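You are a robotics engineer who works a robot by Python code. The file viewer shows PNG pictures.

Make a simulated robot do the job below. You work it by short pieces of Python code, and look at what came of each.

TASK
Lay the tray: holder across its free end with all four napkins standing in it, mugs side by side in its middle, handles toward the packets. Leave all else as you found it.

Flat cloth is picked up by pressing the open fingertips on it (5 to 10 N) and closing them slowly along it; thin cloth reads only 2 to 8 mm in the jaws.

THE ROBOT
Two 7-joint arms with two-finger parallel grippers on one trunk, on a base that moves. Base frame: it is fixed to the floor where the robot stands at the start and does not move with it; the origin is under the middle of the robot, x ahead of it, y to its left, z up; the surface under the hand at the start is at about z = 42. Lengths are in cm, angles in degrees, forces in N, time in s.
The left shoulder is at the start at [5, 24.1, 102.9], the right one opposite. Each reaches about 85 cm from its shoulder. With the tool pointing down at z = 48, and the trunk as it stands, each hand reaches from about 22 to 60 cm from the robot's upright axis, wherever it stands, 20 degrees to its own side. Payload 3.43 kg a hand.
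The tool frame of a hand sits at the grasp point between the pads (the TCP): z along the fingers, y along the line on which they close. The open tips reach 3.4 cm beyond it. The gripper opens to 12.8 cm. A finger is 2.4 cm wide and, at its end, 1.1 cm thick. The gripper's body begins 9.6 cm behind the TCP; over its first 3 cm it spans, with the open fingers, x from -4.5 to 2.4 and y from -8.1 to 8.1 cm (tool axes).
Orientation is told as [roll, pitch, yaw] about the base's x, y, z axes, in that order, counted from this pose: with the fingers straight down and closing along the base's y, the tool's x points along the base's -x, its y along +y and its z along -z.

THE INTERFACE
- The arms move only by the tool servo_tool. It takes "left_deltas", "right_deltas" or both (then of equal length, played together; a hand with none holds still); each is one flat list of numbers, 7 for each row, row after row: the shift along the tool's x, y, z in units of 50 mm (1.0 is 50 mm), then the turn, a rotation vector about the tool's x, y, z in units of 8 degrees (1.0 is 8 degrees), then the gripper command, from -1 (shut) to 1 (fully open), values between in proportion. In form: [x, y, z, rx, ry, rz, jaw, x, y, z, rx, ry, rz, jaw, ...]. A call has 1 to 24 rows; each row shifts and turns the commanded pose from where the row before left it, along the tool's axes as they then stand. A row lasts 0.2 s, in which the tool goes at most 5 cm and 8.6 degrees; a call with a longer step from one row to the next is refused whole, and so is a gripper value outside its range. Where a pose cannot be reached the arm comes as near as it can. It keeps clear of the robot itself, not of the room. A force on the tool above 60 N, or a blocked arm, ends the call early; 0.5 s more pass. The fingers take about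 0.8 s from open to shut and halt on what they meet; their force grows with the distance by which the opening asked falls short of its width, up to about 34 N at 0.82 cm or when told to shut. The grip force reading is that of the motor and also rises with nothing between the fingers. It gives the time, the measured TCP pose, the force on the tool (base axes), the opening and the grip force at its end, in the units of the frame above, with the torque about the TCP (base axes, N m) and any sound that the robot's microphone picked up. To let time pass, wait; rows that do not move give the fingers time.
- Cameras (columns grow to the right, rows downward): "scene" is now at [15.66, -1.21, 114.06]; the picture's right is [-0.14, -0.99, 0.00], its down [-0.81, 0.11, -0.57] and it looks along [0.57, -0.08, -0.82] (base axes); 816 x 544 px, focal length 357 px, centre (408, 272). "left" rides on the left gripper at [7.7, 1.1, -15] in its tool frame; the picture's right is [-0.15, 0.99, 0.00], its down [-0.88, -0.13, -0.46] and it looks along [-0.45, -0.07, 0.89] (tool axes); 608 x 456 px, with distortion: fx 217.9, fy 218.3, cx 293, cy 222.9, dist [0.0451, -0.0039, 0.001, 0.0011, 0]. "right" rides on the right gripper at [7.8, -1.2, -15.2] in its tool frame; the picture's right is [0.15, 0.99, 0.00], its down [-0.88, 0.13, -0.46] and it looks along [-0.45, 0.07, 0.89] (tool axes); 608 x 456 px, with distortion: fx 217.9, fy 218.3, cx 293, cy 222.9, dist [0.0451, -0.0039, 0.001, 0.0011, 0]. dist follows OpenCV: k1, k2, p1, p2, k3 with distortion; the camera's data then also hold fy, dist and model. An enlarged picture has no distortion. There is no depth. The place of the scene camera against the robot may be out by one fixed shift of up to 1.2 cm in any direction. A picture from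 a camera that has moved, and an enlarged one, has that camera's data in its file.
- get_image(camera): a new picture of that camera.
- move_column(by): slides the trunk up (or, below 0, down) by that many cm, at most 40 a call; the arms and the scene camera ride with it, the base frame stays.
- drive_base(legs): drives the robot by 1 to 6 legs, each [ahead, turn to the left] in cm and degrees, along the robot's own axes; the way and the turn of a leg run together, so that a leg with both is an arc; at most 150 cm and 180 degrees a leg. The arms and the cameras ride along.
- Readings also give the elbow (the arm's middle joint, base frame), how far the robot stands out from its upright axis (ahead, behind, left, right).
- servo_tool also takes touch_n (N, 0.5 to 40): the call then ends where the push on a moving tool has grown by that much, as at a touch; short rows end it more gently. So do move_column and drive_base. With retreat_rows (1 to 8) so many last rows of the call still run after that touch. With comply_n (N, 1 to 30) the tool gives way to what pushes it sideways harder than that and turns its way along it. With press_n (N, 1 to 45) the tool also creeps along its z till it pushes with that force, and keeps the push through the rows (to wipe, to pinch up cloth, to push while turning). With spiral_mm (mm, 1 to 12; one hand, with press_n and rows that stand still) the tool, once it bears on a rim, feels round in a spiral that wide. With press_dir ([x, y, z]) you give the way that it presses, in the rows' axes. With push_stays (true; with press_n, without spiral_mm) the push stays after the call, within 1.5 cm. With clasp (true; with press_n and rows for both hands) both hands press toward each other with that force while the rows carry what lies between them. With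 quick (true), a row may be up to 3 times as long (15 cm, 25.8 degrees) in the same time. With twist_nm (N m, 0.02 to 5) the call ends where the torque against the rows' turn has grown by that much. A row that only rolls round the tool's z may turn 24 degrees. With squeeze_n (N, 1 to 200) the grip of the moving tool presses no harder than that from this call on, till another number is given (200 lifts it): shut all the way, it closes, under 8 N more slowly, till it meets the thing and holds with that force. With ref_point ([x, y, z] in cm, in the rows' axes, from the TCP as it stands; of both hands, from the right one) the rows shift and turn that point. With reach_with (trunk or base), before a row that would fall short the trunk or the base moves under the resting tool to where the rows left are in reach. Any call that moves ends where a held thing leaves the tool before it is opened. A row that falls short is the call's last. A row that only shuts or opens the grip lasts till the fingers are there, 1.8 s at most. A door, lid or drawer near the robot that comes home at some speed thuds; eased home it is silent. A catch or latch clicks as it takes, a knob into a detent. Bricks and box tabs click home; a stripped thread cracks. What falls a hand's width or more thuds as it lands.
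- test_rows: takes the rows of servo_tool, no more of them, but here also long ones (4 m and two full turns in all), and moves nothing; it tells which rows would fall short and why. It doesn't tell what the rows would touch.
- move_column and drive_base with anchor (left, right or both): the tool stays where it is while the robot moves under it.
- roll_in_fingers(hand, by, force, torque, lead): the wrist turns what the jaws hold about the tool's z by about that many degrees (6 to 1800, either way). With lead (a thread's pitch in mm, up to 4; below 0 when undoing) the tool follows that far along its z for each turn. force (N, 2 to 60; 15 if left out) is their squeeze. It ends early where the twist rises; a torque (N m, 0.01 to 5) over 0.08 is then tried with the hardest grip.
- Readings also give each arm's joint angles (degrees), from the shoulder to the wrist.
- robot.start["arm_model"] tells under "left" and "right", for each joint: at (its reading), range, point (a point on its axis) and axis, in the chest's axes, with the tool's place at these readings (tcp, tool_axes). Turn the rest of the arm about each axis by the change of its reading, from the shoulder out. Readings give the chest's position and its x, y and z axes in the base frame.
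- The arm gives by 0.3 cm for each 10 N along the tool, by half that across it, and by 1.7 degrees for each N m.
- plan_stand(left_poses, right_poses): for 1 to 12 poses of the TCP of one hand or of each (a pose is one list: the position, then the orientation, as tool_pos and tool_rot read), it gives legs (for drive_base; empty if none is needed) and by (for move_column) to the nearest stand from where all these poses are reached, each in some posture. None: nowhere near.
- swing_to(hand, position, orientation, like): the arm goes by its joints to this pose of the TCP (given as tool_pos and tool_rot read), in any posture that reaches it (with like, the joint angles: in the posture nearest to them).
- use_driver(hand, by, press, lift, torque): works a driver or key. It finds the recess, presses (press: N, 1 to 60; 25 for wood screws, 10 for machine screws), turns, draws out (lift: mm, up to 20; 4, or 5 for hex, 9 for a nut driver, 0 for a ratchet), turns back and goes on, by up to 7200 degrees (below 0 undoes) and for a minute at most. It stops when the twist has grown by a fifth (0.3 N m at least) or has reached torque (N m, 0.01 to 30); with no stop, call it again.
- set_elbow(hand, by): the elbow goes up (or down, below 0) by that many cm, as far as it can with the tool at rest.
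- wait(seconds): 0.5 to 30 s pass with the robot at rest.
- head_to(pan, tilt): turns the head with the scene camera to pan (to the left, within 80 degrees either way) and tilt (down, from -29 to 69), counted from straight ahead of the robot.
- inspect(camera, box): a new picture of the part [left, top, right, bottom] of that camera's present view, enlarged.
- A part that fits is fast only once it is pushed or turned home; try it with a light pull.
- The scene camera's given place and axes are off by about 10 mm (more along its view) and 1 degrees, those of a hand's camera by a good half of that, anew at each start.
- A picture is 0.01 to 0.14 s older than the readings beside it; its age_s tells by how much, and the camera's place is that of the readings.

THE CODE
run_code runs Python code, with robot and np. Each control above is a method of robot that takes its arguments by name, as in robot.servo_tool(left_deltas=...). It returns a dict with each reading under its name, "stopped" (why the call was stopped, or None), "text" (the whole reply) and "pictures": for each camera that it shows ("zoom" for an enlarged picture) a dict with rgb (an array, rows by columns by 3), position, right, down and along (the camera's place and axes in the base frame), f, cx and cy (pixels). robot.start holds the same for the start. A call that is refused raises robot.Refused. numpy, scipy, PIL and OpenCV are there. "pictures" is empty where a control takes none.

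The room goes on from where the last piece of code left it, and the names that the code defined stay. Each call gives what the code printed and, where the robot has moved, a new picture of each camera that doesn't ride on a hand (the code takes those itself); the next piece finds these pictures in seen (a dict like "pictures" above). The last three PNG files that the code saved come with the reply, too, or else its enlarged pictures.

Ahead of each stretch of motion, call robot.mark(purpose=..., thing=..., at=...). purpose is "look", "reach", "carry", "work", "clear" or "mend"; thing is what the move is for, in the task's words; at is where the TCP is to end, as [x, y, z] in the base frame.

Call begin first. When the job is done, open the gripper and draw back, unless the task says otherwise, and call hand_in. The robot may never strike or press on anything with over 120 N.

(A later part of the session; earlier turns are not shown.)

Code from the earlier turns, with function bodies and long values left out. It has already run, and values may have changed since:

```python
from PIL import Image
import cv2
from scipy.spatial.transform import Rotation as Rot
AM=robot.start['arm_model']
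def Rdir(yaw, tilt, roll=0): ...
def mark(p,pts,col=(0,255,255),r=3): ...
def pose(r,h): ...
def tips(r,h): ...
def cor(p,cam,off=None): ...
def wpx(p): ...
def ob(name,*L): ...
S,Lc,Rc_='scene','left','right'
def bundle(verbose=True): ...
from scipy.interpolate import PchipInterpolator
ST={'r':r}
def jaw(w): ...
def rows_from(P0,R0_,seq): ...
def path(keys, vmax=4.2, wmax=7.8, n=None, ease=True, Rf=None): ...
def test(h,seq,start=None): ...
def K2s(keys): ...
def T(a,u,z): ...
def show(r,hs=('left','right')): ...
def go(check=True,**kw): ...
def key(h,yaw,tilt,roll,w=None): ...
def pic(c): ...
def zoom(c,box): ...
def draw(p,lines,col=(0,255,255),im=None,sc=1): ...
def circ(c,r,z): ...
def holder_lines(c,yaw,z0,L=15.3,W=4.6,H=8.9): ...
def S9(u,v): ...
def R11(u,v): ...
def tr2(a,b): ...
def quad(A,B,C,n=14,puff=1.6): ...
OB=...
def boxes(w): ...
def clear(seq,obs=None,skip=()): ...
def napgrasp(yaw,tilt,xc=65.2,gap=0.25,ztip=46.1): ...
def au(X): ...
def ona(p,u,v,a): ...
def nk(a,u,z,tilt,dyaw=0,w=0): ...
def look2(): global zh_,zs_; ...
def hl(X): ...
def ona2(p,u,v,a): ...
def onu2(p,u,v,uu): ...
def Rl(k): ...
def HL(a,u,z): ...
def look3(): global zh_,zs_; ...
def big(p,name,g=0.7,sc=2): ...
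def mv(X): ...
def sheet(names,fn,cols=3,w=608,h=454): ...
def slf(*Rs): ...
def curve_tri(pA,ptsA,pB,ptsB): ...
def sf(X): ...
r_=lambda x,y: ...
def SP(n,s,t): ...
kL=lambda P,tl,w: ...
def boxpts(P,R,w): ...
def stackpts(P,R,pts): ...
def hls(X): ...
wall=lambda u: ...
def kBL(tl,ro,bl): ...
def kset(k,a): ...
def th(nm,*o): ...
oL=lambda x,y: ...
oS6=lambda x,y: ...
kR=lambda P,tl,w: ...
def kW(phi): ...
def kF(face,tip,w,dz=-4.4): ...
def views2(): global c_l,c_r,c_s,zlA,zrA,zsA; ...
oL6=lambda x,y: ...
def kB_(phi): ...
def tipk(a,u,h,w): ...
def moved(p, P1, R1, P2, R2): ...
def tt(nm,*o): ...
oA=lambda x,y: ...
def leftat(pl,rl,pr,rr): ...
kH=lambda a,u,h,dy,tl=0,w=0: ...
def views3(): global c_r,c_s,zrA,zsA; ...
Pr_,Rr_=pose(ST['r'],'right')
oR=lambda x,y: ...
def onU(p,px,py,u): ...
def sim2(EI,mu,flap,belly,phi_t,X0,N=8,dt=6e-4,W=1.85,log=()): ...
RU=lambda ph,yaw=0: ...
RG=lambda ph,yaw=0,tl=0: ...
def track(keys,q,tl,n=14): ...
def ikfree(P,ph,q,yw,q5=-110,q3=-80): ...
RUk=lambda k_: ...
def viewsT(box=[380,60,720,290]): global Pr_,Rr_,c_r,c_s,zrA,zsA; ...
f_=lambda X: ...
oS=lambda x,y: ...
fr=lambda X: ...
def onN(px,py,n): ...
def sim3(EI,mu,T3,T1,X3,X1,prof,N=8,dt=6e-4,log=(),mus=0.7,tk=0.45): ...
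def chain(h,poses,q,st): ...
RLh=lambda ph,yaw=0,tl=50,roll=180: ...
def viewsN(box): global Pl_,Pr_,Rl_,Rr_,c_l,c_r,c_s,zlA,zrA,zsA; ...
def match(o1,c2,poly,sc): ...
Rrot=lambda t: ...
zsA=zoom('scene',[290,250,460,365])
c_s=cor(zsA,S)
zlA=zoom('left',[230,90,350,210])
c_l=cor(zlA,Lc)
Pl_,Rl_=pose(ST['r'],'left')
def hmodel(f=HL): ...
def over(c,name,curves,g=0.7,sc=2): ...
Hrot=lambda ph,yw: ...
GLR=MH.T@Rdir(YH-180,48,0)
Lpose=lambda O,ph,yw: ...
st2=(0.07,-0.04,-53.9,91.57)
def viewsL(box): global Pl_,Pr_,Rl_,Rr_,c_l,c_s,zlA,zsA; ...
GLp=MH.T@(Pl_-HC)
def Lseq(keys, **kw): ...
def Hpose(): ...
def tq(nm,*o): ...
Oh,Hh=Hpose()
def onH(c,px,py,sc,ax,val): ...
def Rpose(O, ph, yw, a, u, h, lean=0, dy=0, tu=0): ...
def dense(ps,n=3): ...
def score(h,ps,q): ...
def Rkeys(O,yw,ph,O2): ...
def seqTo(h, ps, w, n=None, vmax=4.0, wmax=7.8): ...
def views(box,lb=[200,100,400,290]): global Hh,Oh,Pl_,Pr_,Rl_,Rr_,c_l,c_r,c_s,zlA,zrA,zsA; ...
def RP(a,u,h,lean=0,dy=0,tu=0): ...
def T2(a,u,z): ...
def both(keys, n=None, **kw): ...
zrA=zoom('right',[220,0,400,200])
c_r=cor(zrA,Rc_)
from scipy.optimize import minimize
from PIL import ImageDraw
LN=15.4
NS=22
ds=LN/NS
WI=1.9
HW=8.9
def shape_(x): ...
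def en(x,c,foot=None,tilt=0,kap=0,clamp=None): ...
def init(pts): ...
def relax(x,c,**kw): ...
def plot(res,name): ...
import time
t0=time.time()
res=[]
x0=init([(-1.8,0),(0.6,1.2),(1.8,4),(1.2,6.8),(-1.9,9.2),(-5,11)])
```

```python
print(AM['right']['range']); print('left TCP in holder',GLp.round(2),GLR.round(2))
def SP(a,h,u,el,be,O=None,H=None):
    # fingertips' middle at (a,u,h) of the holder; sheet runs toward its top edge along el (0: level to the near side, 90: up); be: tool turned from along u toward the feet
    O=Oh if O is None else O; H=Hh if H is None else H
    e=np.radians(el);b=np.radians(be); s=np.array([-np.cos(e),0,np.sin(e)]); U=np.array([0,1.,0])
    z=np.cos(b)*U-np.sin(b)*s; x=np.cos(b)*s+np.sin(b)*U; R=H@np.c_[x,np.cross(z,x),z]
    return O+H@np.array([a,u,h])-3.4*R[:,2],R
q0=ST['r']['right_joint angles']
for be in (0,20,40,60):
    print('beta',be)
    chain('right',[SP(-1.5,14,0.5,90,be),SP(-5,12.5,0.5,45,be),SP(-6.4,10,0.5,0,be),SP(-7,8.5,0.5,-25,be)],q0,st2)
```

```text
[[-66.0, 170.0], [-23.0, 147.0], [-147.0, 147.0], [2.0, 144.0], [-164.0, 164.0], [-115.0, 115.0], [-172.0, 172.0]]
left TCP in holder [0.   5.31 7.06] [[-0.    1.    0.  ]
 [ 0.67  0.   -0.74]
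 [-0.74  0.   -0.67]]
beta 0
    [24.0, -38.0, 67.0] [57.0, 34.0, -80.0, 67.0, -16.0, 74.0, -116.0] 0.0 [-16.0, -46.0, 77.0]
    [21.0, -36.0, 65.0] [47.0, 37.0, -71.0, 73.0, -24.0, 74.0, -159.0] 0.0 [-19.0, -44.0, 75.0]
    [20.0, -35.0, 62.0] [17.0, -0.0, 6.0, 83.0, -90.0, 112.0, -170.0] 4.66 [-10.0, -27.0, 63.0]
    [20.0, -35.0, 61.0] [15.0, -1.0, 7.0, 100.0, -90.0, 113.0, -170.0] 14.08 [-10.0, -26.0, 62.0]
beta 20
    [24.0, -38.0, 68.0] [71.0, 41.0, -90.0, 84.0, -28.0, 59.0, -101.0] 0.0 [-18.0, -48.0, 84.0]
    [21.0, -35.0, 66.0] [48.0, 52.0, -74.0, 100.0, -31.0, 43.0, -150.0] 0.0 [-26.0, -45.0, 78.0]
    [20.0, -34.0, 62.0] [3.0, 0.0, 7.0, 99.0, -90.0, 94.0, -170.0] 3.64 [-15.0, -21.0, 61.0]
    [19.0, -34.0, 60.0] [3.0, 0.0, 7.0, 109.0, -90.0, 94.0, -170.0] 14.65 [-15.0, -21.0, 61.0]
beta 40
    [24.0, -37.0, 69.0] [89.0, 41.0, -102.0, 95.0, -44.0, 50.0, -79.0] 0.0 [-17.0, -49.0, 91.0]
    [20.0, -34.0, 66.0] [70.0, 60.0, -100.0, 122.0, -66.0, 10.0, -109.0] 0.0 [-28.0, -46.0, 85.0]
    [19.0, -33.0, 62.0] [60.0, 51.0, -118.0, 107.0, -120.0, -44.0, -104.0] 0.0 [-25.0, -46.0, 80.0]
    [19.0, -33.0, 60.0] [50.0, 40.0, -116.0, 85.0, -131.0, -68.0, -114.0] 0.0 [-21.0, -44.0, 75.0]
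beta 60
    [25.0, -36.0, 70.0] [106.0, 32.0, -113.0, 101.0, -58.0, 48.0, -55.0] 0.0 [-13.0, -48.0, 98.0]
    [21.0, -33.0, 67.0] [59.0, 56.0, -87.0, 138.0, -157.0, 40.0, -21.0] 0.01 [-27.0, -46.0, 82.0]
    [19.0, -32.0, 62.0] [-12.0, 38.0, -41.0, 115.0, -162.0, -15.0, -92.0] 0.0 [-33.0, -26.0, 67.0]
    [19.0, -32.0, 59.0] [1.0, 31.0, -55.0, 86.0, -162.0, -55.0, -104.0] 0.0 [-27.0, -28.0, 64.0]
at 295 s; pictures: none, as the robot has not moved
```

```python
def SP(a,h,u,el,be,O=None,H=None):
    O=Oh if O is None else O; H=Hh if H is None else H
    e=np.radians(el);b=np.radians(be); s=np.array([-np.cos(e),0,np.sin(e)]); U=np.array([0,1.,0])
    z=np.cos(b)*U-np.sin(b)*s; x=-(np.cos(b)*s+np.sin(b)*U); R=H@np.c_[x,np.cross(z,x),z]
    return O+H@np.array([a,u,h])-3.4*R[:,2],R
for be in (0,15,30):
    print('beta',be)
    q=chain('right',[SP(-7,8.5,-6,-25,be)],[60,40,-80,80,-20,70,-30],st2)
    chain('right',[SP(-7,8.5,0.5,-25,be),SP(-6.4,10,0.5,0,be),SP(-5,12.5,0.5,45,be),SP(-1.5,14,0.5,90,be),SP(1,12,0.5,100,be)],q,st2)
```

```text
beta 0
    [16.0, -40.0, 61.0] [48.0, 38.0, -77.0, 60.0, -20.0, 85.0, -59.0] 0.0 [-19.0, -44.0, 75.0]
    [20.0, -35.0, 61.0] [47.0, 36.0, -77.0, 69.0, -21.0, 74.0, -57.0] 0.0 [-19.0, -44.0, 74.0]
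    [20.0, -35.0, 62.0] [51.0, 38.0, -82.0, 71.0, -16.0, 73.0, -33.0] 0.0 [-19.0, -45.0, 76.0]
    [21.0, -36.0, 65.0] [60.0, 39.0, -92.0, 73.0, -8.0, 71.0, 11.0] 0.0 [-18.0, -47.0, 79.0]
    [24.0, -38.0, 67.0] [68.0, 34.0, -101.0, 67.0, 1.0, 73.0, 54.0] 0.0 [-15.0, -47.0, 81.0]
    [26.0, -40.0, 65.0] [67.0, 27.0, -103.0, 54.0, 3.0, 79.0, 63.0] 0.0 [-11.0, -47.0, 80.0]
beta 15
    [16.0, -40.0, 60.0] [37.0, 43.0, -71.0, 69.0, -11.0, 75.0, -65.0] 0.0 [-24.0, -42.0, 73.0]
    [20.0, -34.0, 60.0] [35.0, 41.0, -72.0, 77.0, -12.0, 65.0, -66.0] 0.0 [-23.0, -41.0, 72.0]
    [20.0, -35.0, 62.0] [42.0, 47.0, -79.0, 87.0, -9.0, 54.0, -40.0] 0.0 [-25.0, -43.0, 75.0]
    [21.0, -35.0, 65.0] [64.0, 50.0, -97.0, 94.0, -9.0, 47.0, 13.0] 0.0 [-23.0, -47.0, 82.0]
    [24.0, -38.0, 68.0] [81.0, 38.0, -110.0, 80.0, -5.0, 59.0, 61.0] 0.0 [-16.0, -49.0, 87.0]
    [26.0, -39.0, 66.0] [80.0, 30.0, -111.0, 66.0, -2.0, 67.0, 69.0] 0.0 [-12.0, -48.0, 86.0]
beta 30
    [15.0, -39.0, 60.0] [24.0, 45.0, -63.0, 76.0, -2.0, 67.0, -73.0] 0.0 [-27.0, -39.0, 71.0]
    [19.0, -34.0, 60.0] [22.0, 41.0, -64.0, 82.0, -3.0, 58.0, -76.0] 0.0 [-26.0, -38.0, 69.0]
    [19.0, -34.0, 62.0] [30.0, 52.0, -72.0, 100.0, 0.0, 38.0, -53.0] 0.0 [-29.0, -41.0, 74.0]
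    [21.0, -35.0, 66.0] [80.0, 56.0, -113.0, 112.0, 1.0, 22.0, 7.0] 0.0 [-25.0, -48.0, 87.0]
    [24.0, -37.0, 68.0] [104.0, 33.0, -133.0, 90.0, 4.0, 47.0, 61.0] 0.0 [-14.0, -49.0, 97.0]
    [27.0, -39.0, 67.0] [99.0, 24.0, -134.0, 74.0, 6.0, 58.0, 69.0] 0.0 [-9.0, -48.0, 95.0]
at 295 s; pictures: none, as the robot has not moved
```

```python
QP=np.array([-2.1,9.2])
def SQ(el,s,n,u,be=0):
    e=np.radians(el); c=QP+s*np.array([-np.cos(e),np.sin(e)])+n*np.array([np.sin(e),np.cos(e)])
    return SP(c[0],c[1],u,el,be)
def held_obs():
    W=np.array([[a,u,h] for a in (-2.25,-1.9,1.9,2.25) for u in np.linspace(-7.55,7.55,41) for h in np.linspace(0,wall(u),16)])
    Pl,Rl=pose(ST['r'],'left')
    return dict(holder=Oh+W@Hh.T,left=boxpts(Pl,Rl,4.5),table=OB['table'],rim=OB['rim'],packets=OB['packets'])
ob=held_obs()
nap=[[-2.1+t*(e[0]+2.1),u,9.3+t*(e[1]-9.3)] for e in ((-7.2,5.8),(-7,11.5),(-4.2,13.8)) for t in np.linspace(0,1,8) for u in np.linspace(-6,5,12)]
ob['nap']=Oh+np.array(nap)@Hh.T
Pe,Re=SQ(-20,4.9,1.9,-8.5)
Pn,Rn=pose(ST['r'],'right')
Rm=Rn@Rot.from_rotvec(0.55*Rot.from_matrix(Rn.T@Re).as_rotvec()).as_matrix()
Pm=Oh+Hh@np.array([-6,-11,15])-3.4*Rm[:,2]
seq=seqTo('right',[(Pm,Rm),(Pe,Re)],[5,7.5,8.6],wmax=8.2)
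print(len(seq),clear(seq,ob)); print(test('right',seq))
print(clear([(*SQ(-20,4.9,1.9,u),jaw(8.6)) for u in (-8,-4,0.5)],ob))
```

```text
16 {'holder': (2.73, 'tip+1', 15), 'left': (10.56, 'tip+1', 15), 'table': (19.16, 'tip+1', 15), 'rim': (17.13, 'tip+1', 15), 'packets': (32.98, 'tip+1', 15), 'nap': (2.67, 'tip+1', 15)}
every row is in reach
{'holder': (1.79, 'fing+1', 2), 'left': (1.98, 'tip+1', 2), 'table': (16.32, 'tip+1', 2), 'rim': (13.34, 'tip+1', 2), 'packets': (29.8, 'tip+1', 2), 'nap': (0.95, 'fing+1', 2)}
at 295 s; pictures: scene
```

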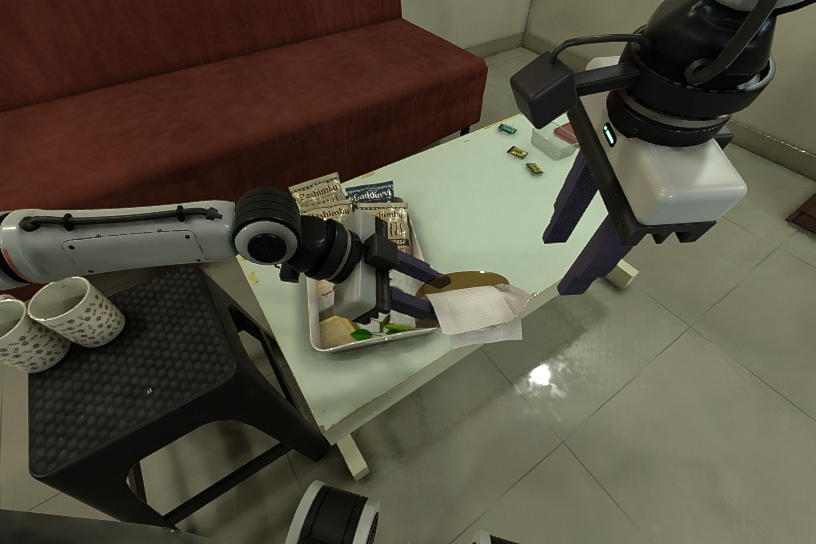

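```python
robot.mark(purpose='mend',thing='napkins',at=Pe.round(1).tolist())
r=go(right=seq)
def views2(sb=[400,240,580,360],lb=[170,100,400,300],rb=[170,70,430,300]):
    global zsA,zlA,zrA,c_s,c_l,c_r,Pr_,Rr_,Pl_,Rl_,Oh,Hh
    zsA=zoom('scene',sb); big(zsA,'zs.png',0.6,1.6); zlA=zoom('left',lb); big(zlA,'zl.png',0.7,2); zrA=zoom('right',rb); big(zrA,'zr.png',0.7,1.9)
    c_s=cor(zsA,S); c_l=cor(zlA,Lc); c_r=cor(zrA,Rc_); Pr_,Rr_=pose(ST['r'],'right'); Pl_,Rl_=pose(ST['r'],'left'); Oh,Hh=Hpose()
    print('right tips in holder',((Pr_+3.4*Rr_[:,2]-Oh)@Hh).round(2))
views2()
```

```text
t 298.9 stopped None chest [-0.05, 0.12, 90.9] base [0.02, -0.37, -53.9]
right [14.57, -42.14, 61.46] [-90.3, 26.4, 143.7] F [-0.5, 1.0, -0.3] T [-0.02, 0.0, -0.01] open 8.49 grip 0.1 q [65.7, 40.4, -108.3, 59.7, 3.2, 86.5, -65.1]
["right joints allow a turn about the tool's z of: [250.0, -120.0]"]
right tips in holder [-7.22 -8.52  9.28]
at 299 s; pictures: scene, zs.png, zl.png, zr.png
```

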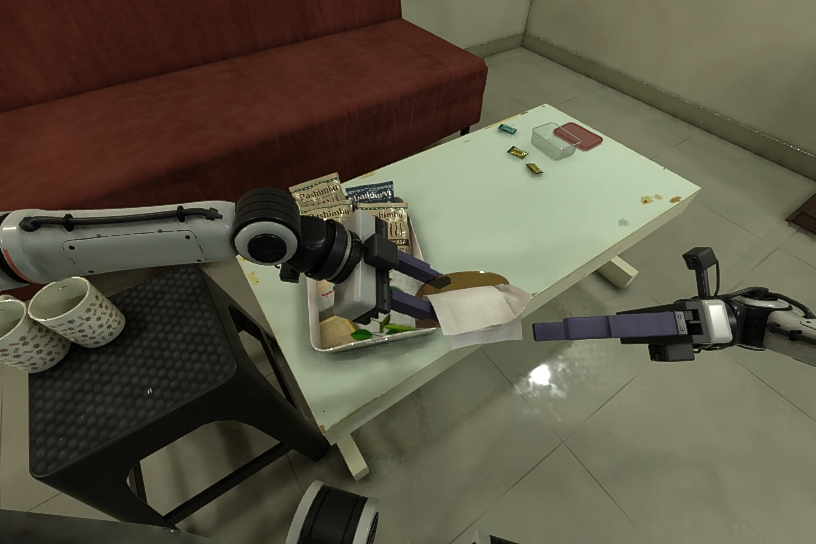

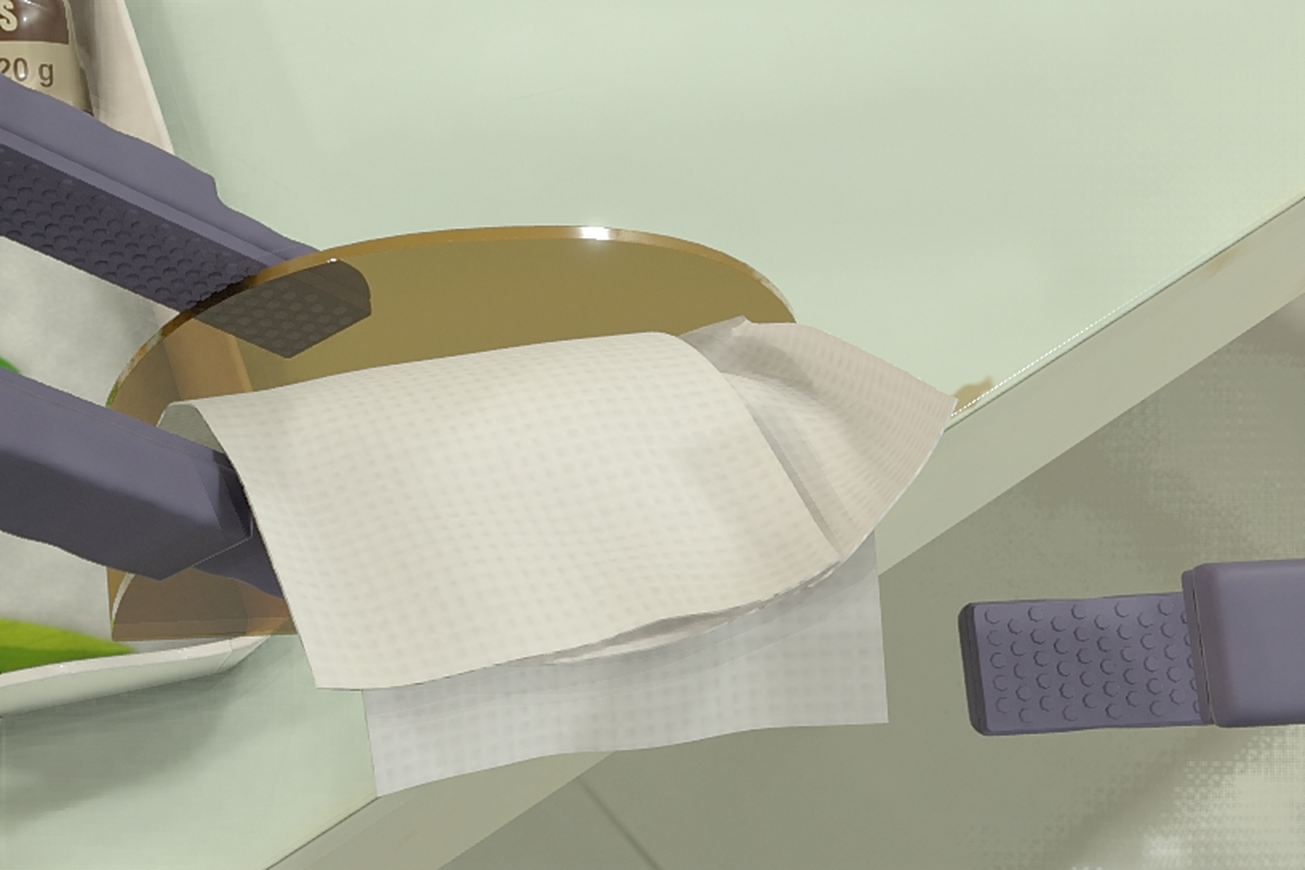

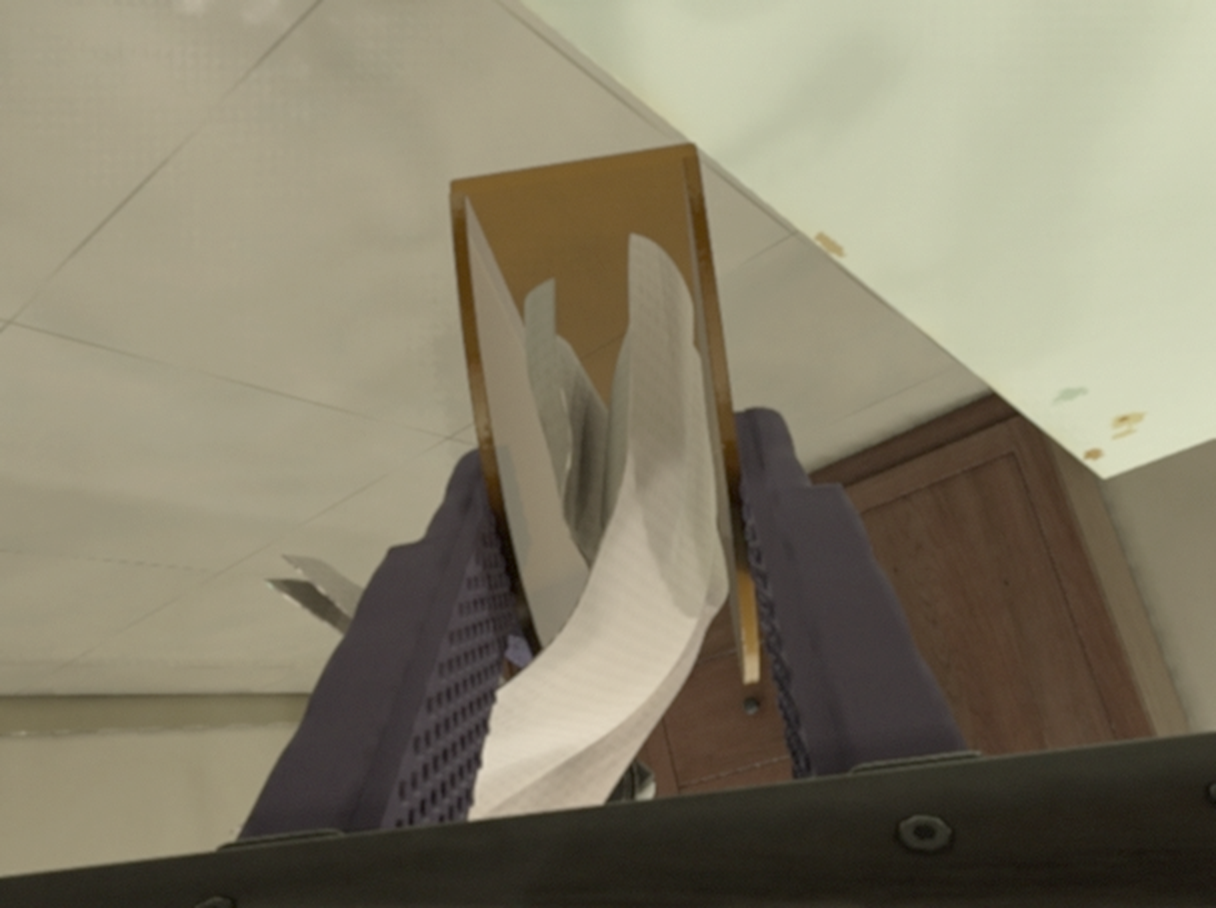

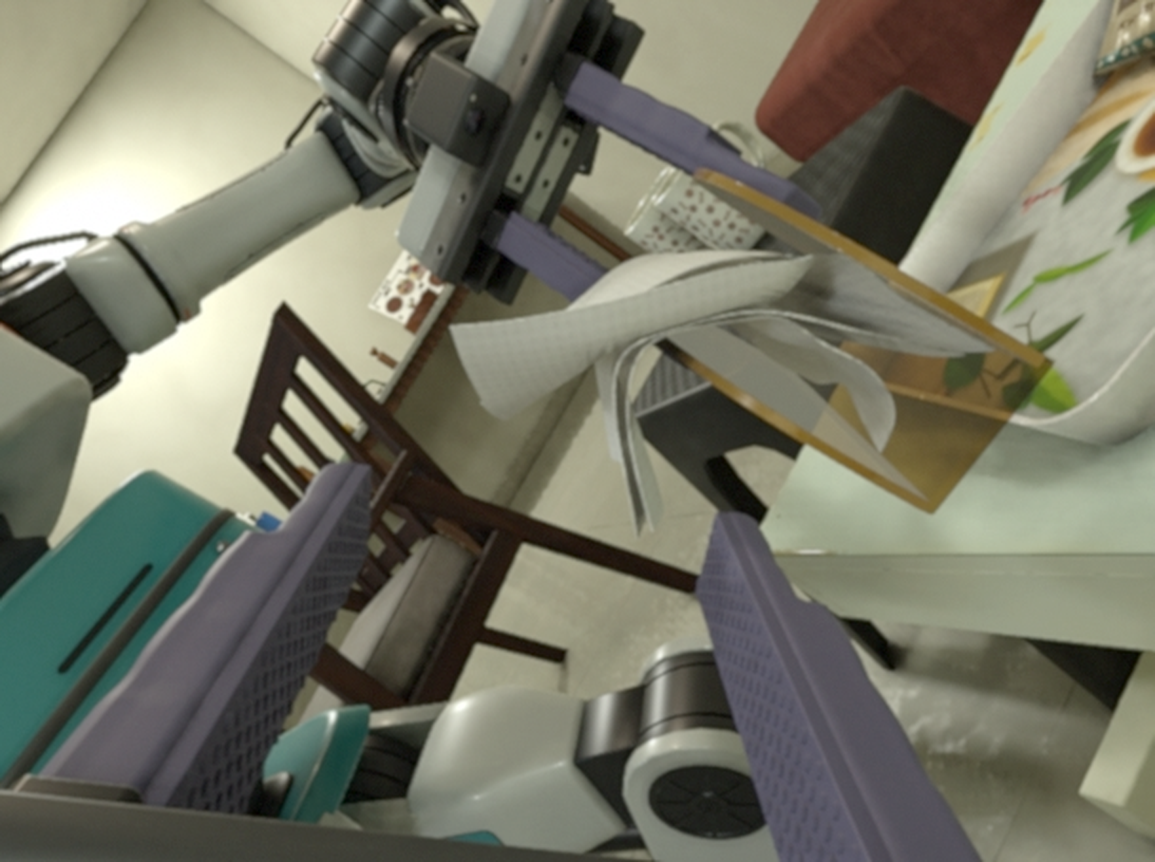

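```python
def prof(box,u=-5.7,name='p.png',ar=(-11,5),hr=(-1.5,17),k_=50,extra=()):
    z=zoom('right',box); c=cor(z,Rc_); Oh_,Hh_=Hpose()
    A,Hg=np.meshgrid(np.arange(ar[0],ar[1],1/k_),np.arange(hr[1],hr[0],-1/k_))
    X=Oh_+np.stack([A,np.full_like(A,u),Hg],-1)@Hh_.T; V=X-np.array(c['position']); zz=V@c['along']
    x=c['cx']+c['f']*(V@c['right'])/zz-0.5; y=c['cy']+c['f']*(V@c['down'])/zz-0.5
    im=cv2.remap((255*(z['rgb']/255)**0.8).astype(np.uint8),x.astype(np.float32),y.astype(np.float32),cv2.INTER_CUBIC)
    im=Image.fromarray(im); d=ImageDraw.Draw(im); F=lambda a,h:((a-ar[0])*k_,(hr[1]-h)*k_)
    for a in range(int(ar[0])+1,int(ar[1])):
        for h in range(int(hr[0]),int(hr[1])): d.ellipse([F(a,h)[0]-1,F(a,h)[1]-1,F(a,h)[0]+1,F(a,h)[1]+1],fill='red')
        d.text(F(a,hr[0]+0.3),str(a),fill='red')
    for h in range(0,int(hr[1])): d.text(F(ar[0]+0.1,h+0.1),str(h),fill='red')
    d.line([F(-1.95,wall(u)),F(-1.95,0.3),F(1.95,0.3),F(1.95,wall(u))],fill='blue')
    for L in extra: d.line([F(*p) for p in L],fill='lime')
    im.save(name); print('camera in holder',((np.array(c['position'])-Oh_)@Hh_).round(1)); return c
def fing(P,R,w):
    out=[]
    for s in (1,-1):
        out.append([(((P+R@np.array([x,s*y,0]))-Oh)@Hh)[[0,2]] for x,y in ((-1.2,w/2),(1.2,w/2),(1.2,w/2+2),(-1.2,w/2+2),(-1.2,w/2))])
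    return out
cp=prof([260,90,420,230],extra=fing(Pr_,Rr_,8.5),ar=(-12,5))
```

```text
camera in holder [  0.5 -27.9  13.2]
at 299 s; pictures: p.png
```

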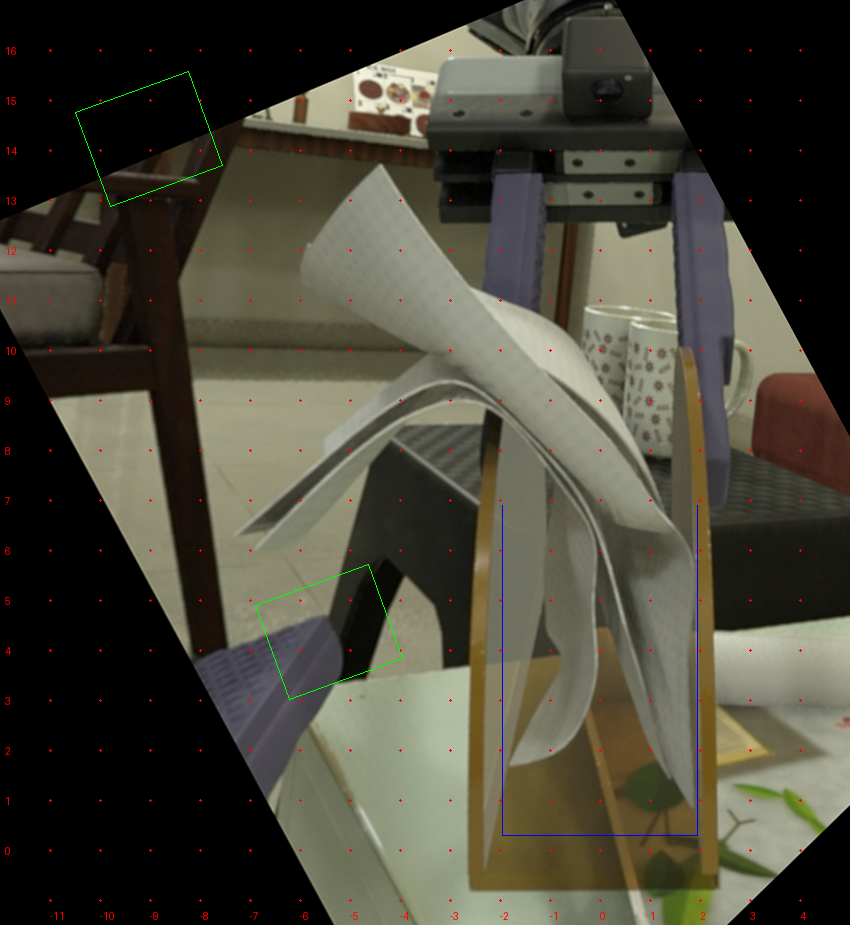

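```python
def Sseq(keys,vmax=2.5,wmax=7.0,n=None,f=None):
    # keys: el, s, n(centre), u(tips), opening
    K=np.array(keys,float); f=f or (lambda k_:SQ(*k_[:4])); Ps=np.array([f(k_)[0] for k_ in K])
    d=np.maximum.reduce([np.linalg.norm(np.diff(Ps,axis=0),axis=1)/vmax,np.abs(np.diff(K[:,0]))/wmax,np.abs(np.diff(K[:,4]))/1.5,np.full(len(K)-1,0.7)]); s=np.r_[0,np.cumsum(d)]
    n=n or int(np.ceil(s[-1]+1.5)); w=np.ones(n); w[0]=0.6; w[-1]=0.4; w[-2]=0.8
    Q=PchipInterpolator(s,K)(np.cumsum(w)/w.sum()*s[-1]); return [(*f(q),jaw(q[4])) for q in Q]
keys=[(-20,4.9,1.9,-8.5,8.5),(-20,4.9,1.9,1.2,8.5),(5,4.7,2.5,1.4,7.0),(30,4.5,1.7,1.4,4.0),(48,4.4,0.95,1.4,2.0),(60,4.4,0.65,1.4,1.4)]
seq=Sseq(keys,vmax=3.0,wmax=6.5); ob=held_obs(); print(len(seq),clear(seq,ob))
robot.mark(purpose='mend',thing='napkins',at=seq[-1][0].round(1).tolist())
r=go(right=seq)
views2(); 
```

```text
18 {'holder': (1.8, 'fing+1', 2), 'left': (1.53, 'tip+1', 3), 'table': (16.18, 'tip+1', 3), 'rim': (13.1, 'tip+1', 3), 'packets': (29.7, 'tip+1', 3)}
t 303.0 stopped None chest [-0.01, 0.02, 90.57] base [0.02, -0.37, -53.9]
right [22.64, -36.0, 66.02] [-90.8, -53.9, 144.3] F [1.1, -0.1, -0.4] T [0.01, 0.03, 0.01] open 3.34 grip 0.1 q [80.7, 33.0, -124.7, 74.6, 20.5, 71.1, 10.5]
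["right joints allow a turn about the tool's z of: [170.0, -220.0]"]
right tips in holder [-3.84  1.23 13.42]
at 304 s; pictures: scene, zs.png, zl.png, zr.png
```

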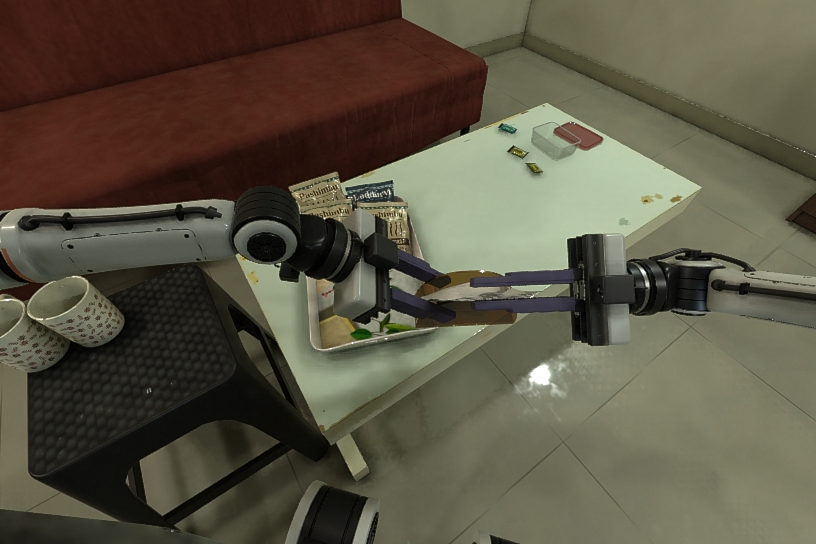

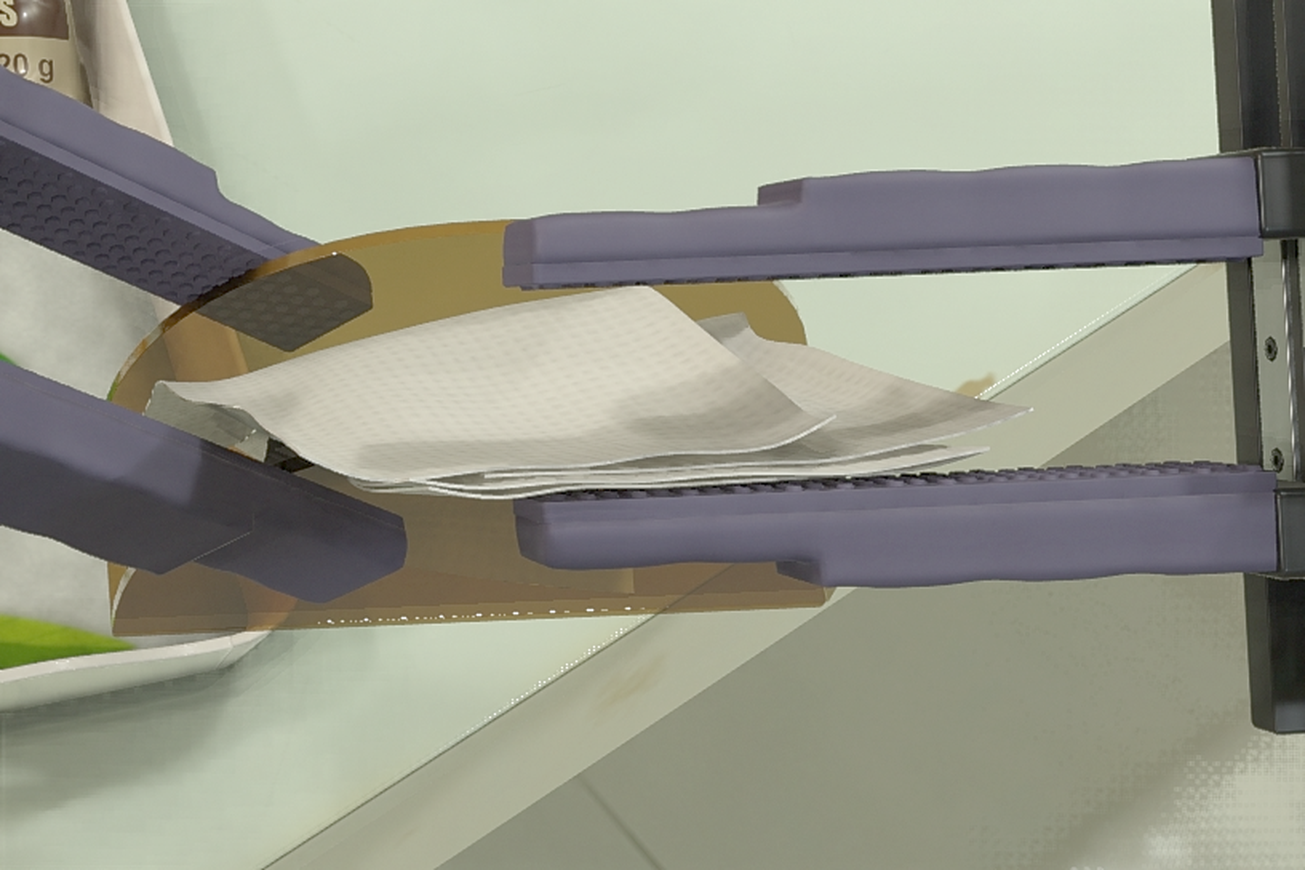

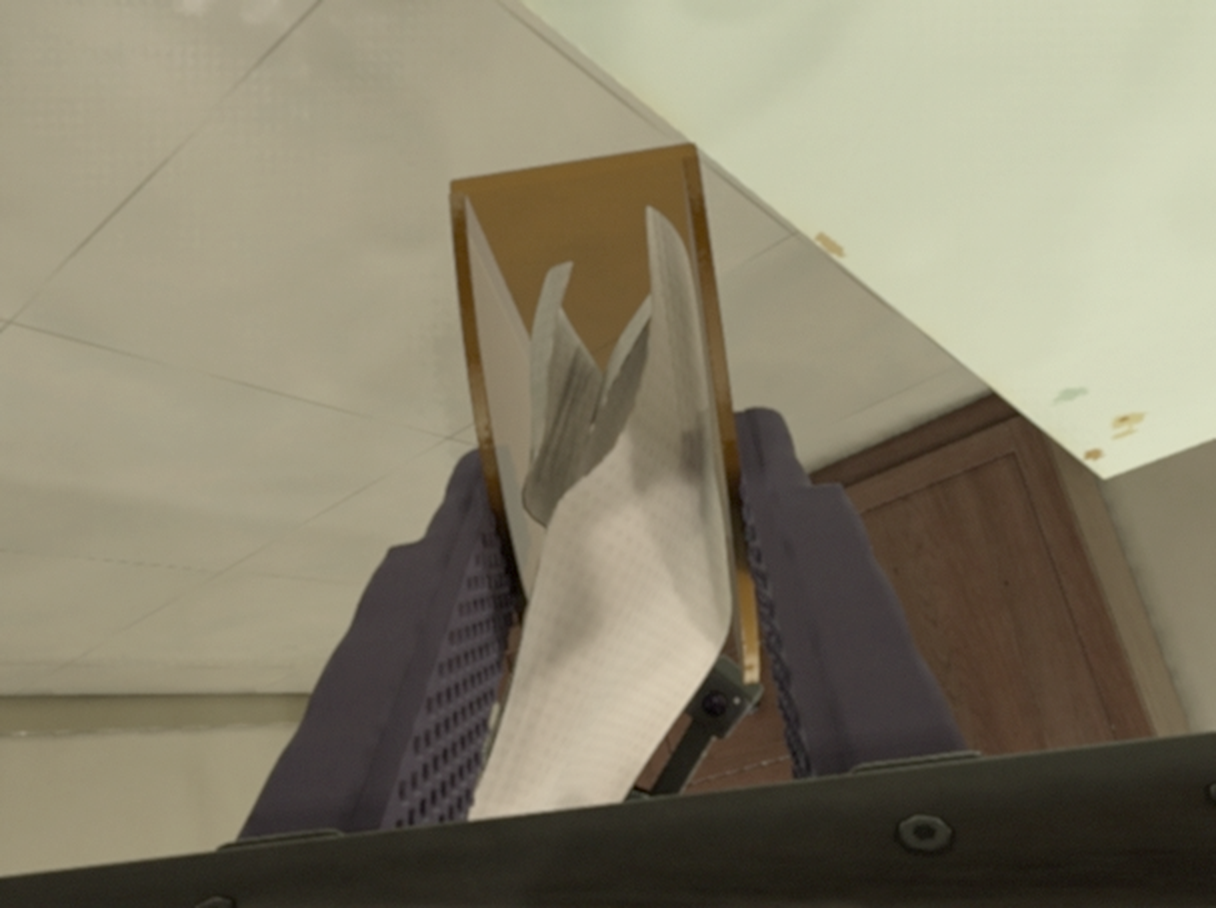

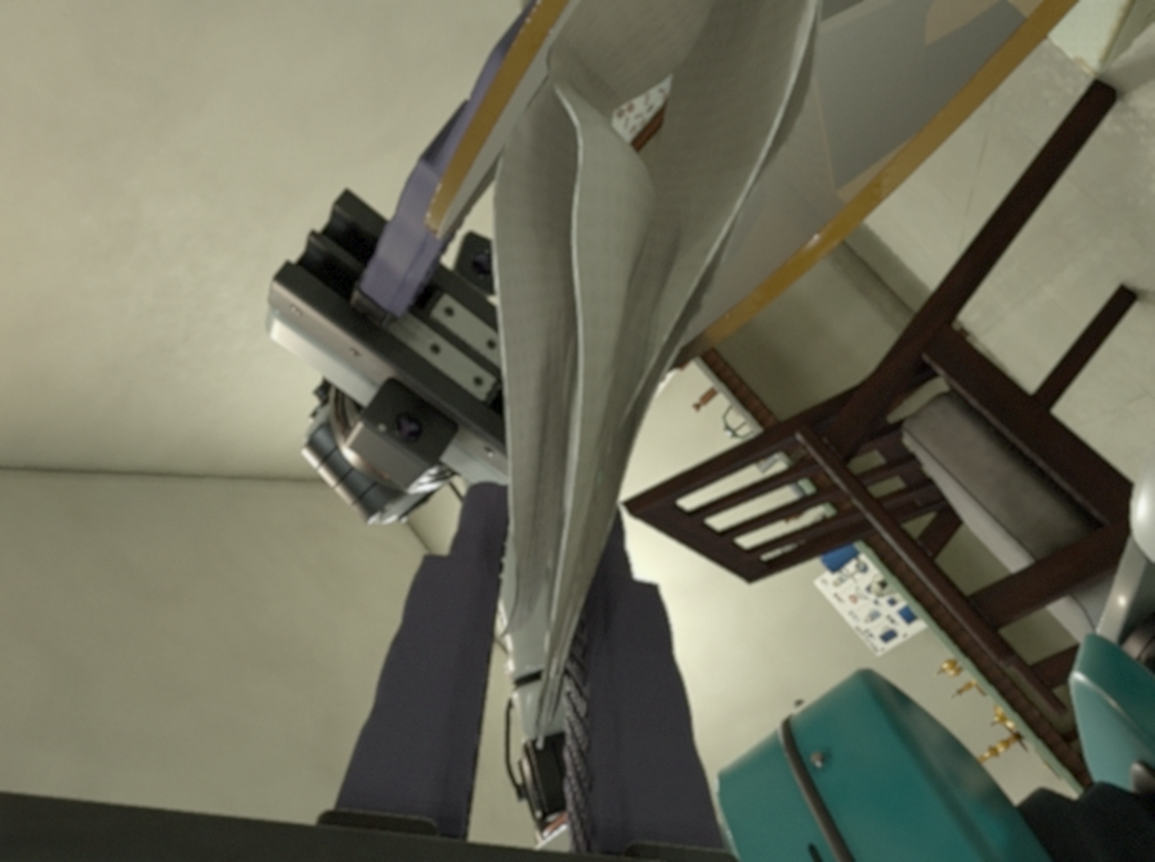

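```python
views2(rb=[200,0,480,300])
def prof2(u=-5.7,name='p.png',ar=(-8,6),hr=(-1.5,17.5),k_=48,extra=()):
    c0=pic('right'); Oh_,Hh_=Hpose()
    pts=Oh_+np.array([[a,u,h] for a in (-6,3) for h in (-1,8,16.5)])@Hh_.T
    V=pts-np.array(c0['position']); X=np.c_[V@c0['right'],V@c0['down'],V@c0['along']]
    q=cv2.projectPoints(X,np.zeros(3),np.zeros(3),np.array([[c0['f'],0,c0['cx']],[0,c0.get('fy',c0['f']),c0['cy']],[0,0,1.]]),np.array(c0['dist'],float))[0][:,0]
    box=[max(0,q[:,0].min()-5),max(0,q[:,1].min()-5),min(608,q[:,0].max()+5),min(456,q[:,1].max()+5)]
    return prof(box,u,name,ar,hr,k_,extra)
cp=prof2(extra=fing(Pr_,Rr_,1.4))
```

```text
right tips in holder [-3.84  1.23 13.42]
camera in holder [  1.3 -17.9   6.5]
at 304 s; pictures: zl.png, zr.png, p.png
```

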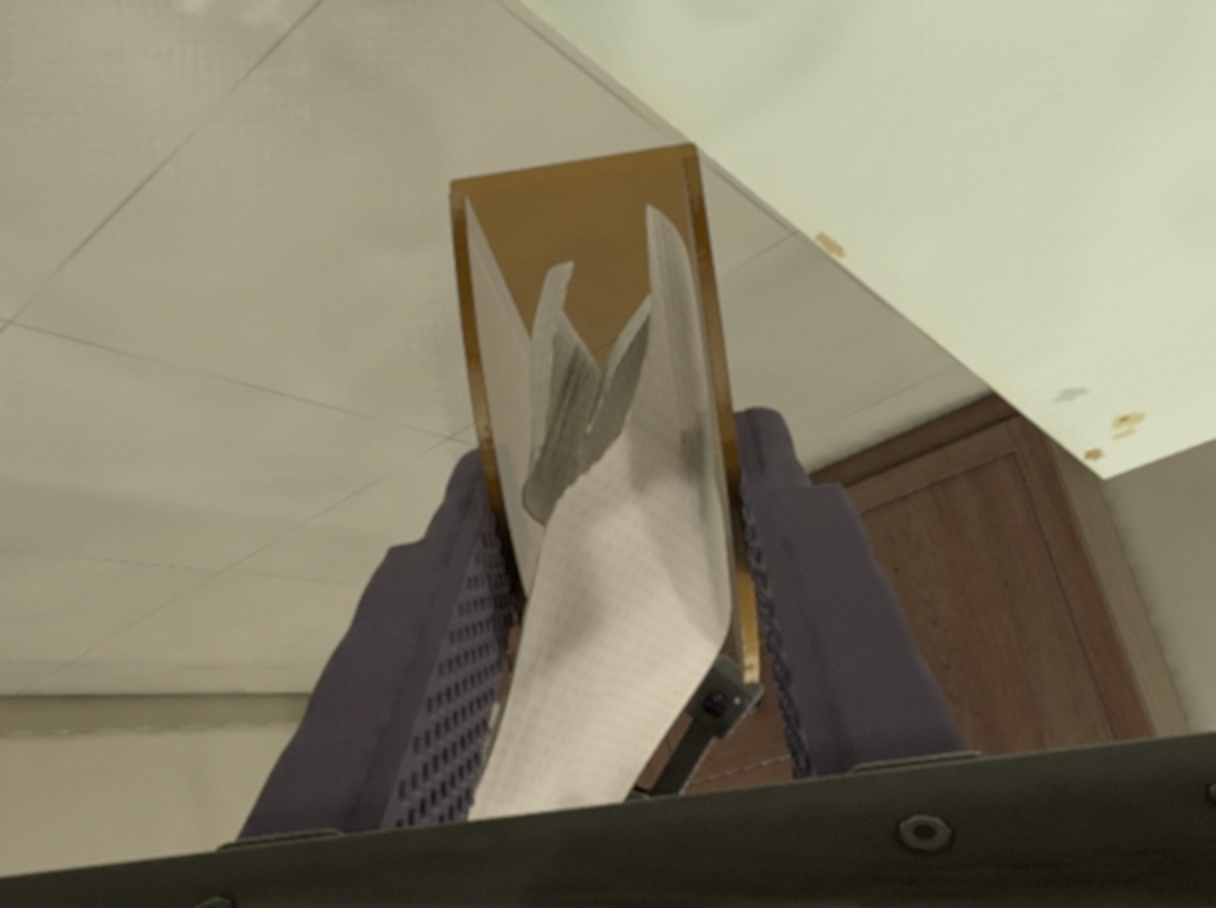

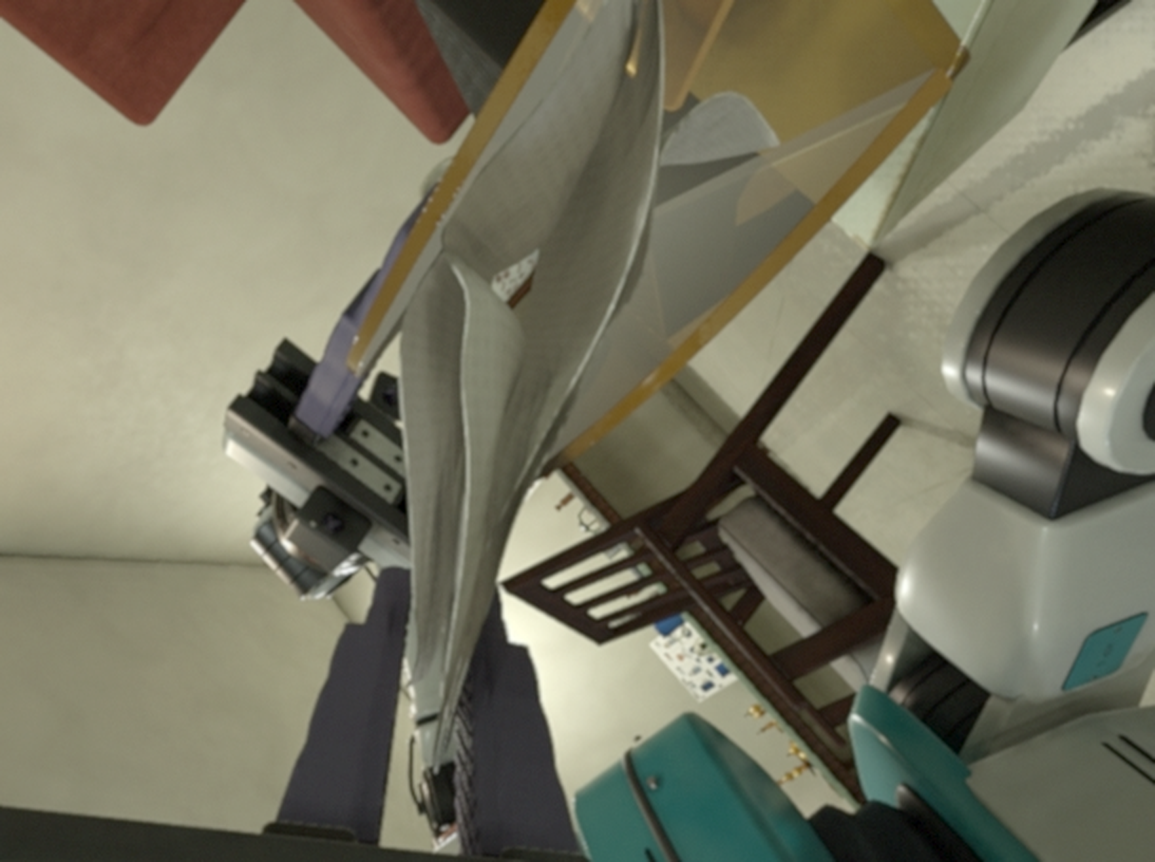

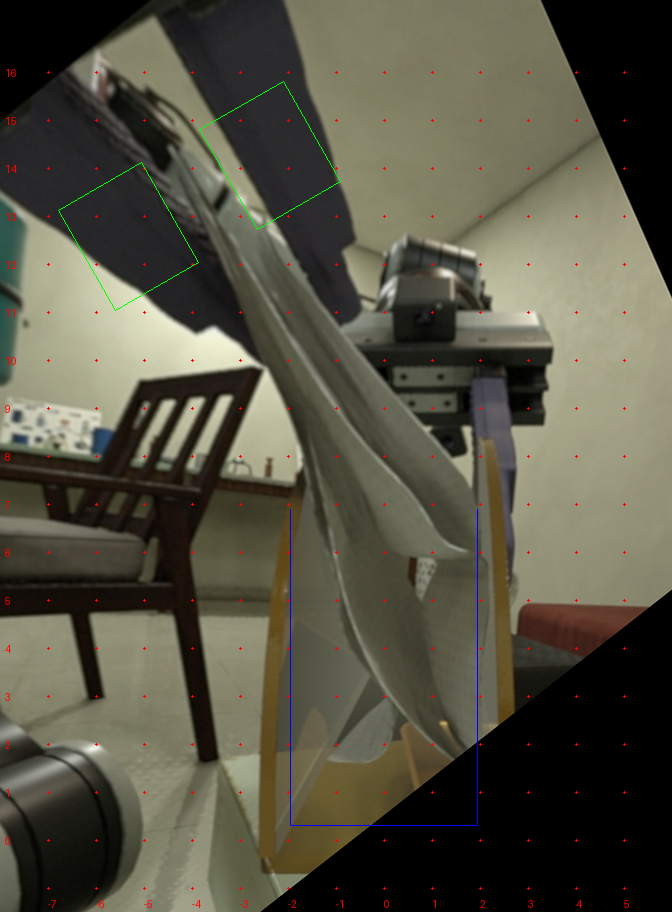

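```python
fA=lambda k_:SP(k_[1],k_[2],k_[3],k_[0])
P,R=SQ(62,5.25,0.6,1.4)
c0_=((P+3.4*R[:,2]-Oh)@Hh); print(c0_.round(2))
robot.mark(purpose='mend',thing='napkins',at=P.round(1).tolist())
seq=seqTo('right',[(P,R)],1.4,n=2)+[(P,R,-1.0)]
r=go(right=seq)
z3=zoom('scene',[420,260,560,325]); big(z3,'a3.png',0.7,1.5)
cp=prof2(extra=fing(*pose(ST['r'],'right'),0.4))
```

```text
[-4.03  1.4  14.12]
t 305.7 stopped None chest [-0.0, 0.02, 90.57] base [0.02, -0.37, -53.9]
right [22.64, -35.62, 66.65] [-90.2, -55.5, 143.9] F [-0.3, -0.4, -0.4] T [0.02, 0.0, 0.02] open 0.38 grip 20.3 q [82.0, 33.7, -125.0, 76.5, 20.3, 70.1, 12.5]
["right joints allow a turn about the tool's z of: [170.0, -220.0]"]
camera in holder [  1. -18.   7.]
at 306 s; pictures: scene, a3.png, p.png
```

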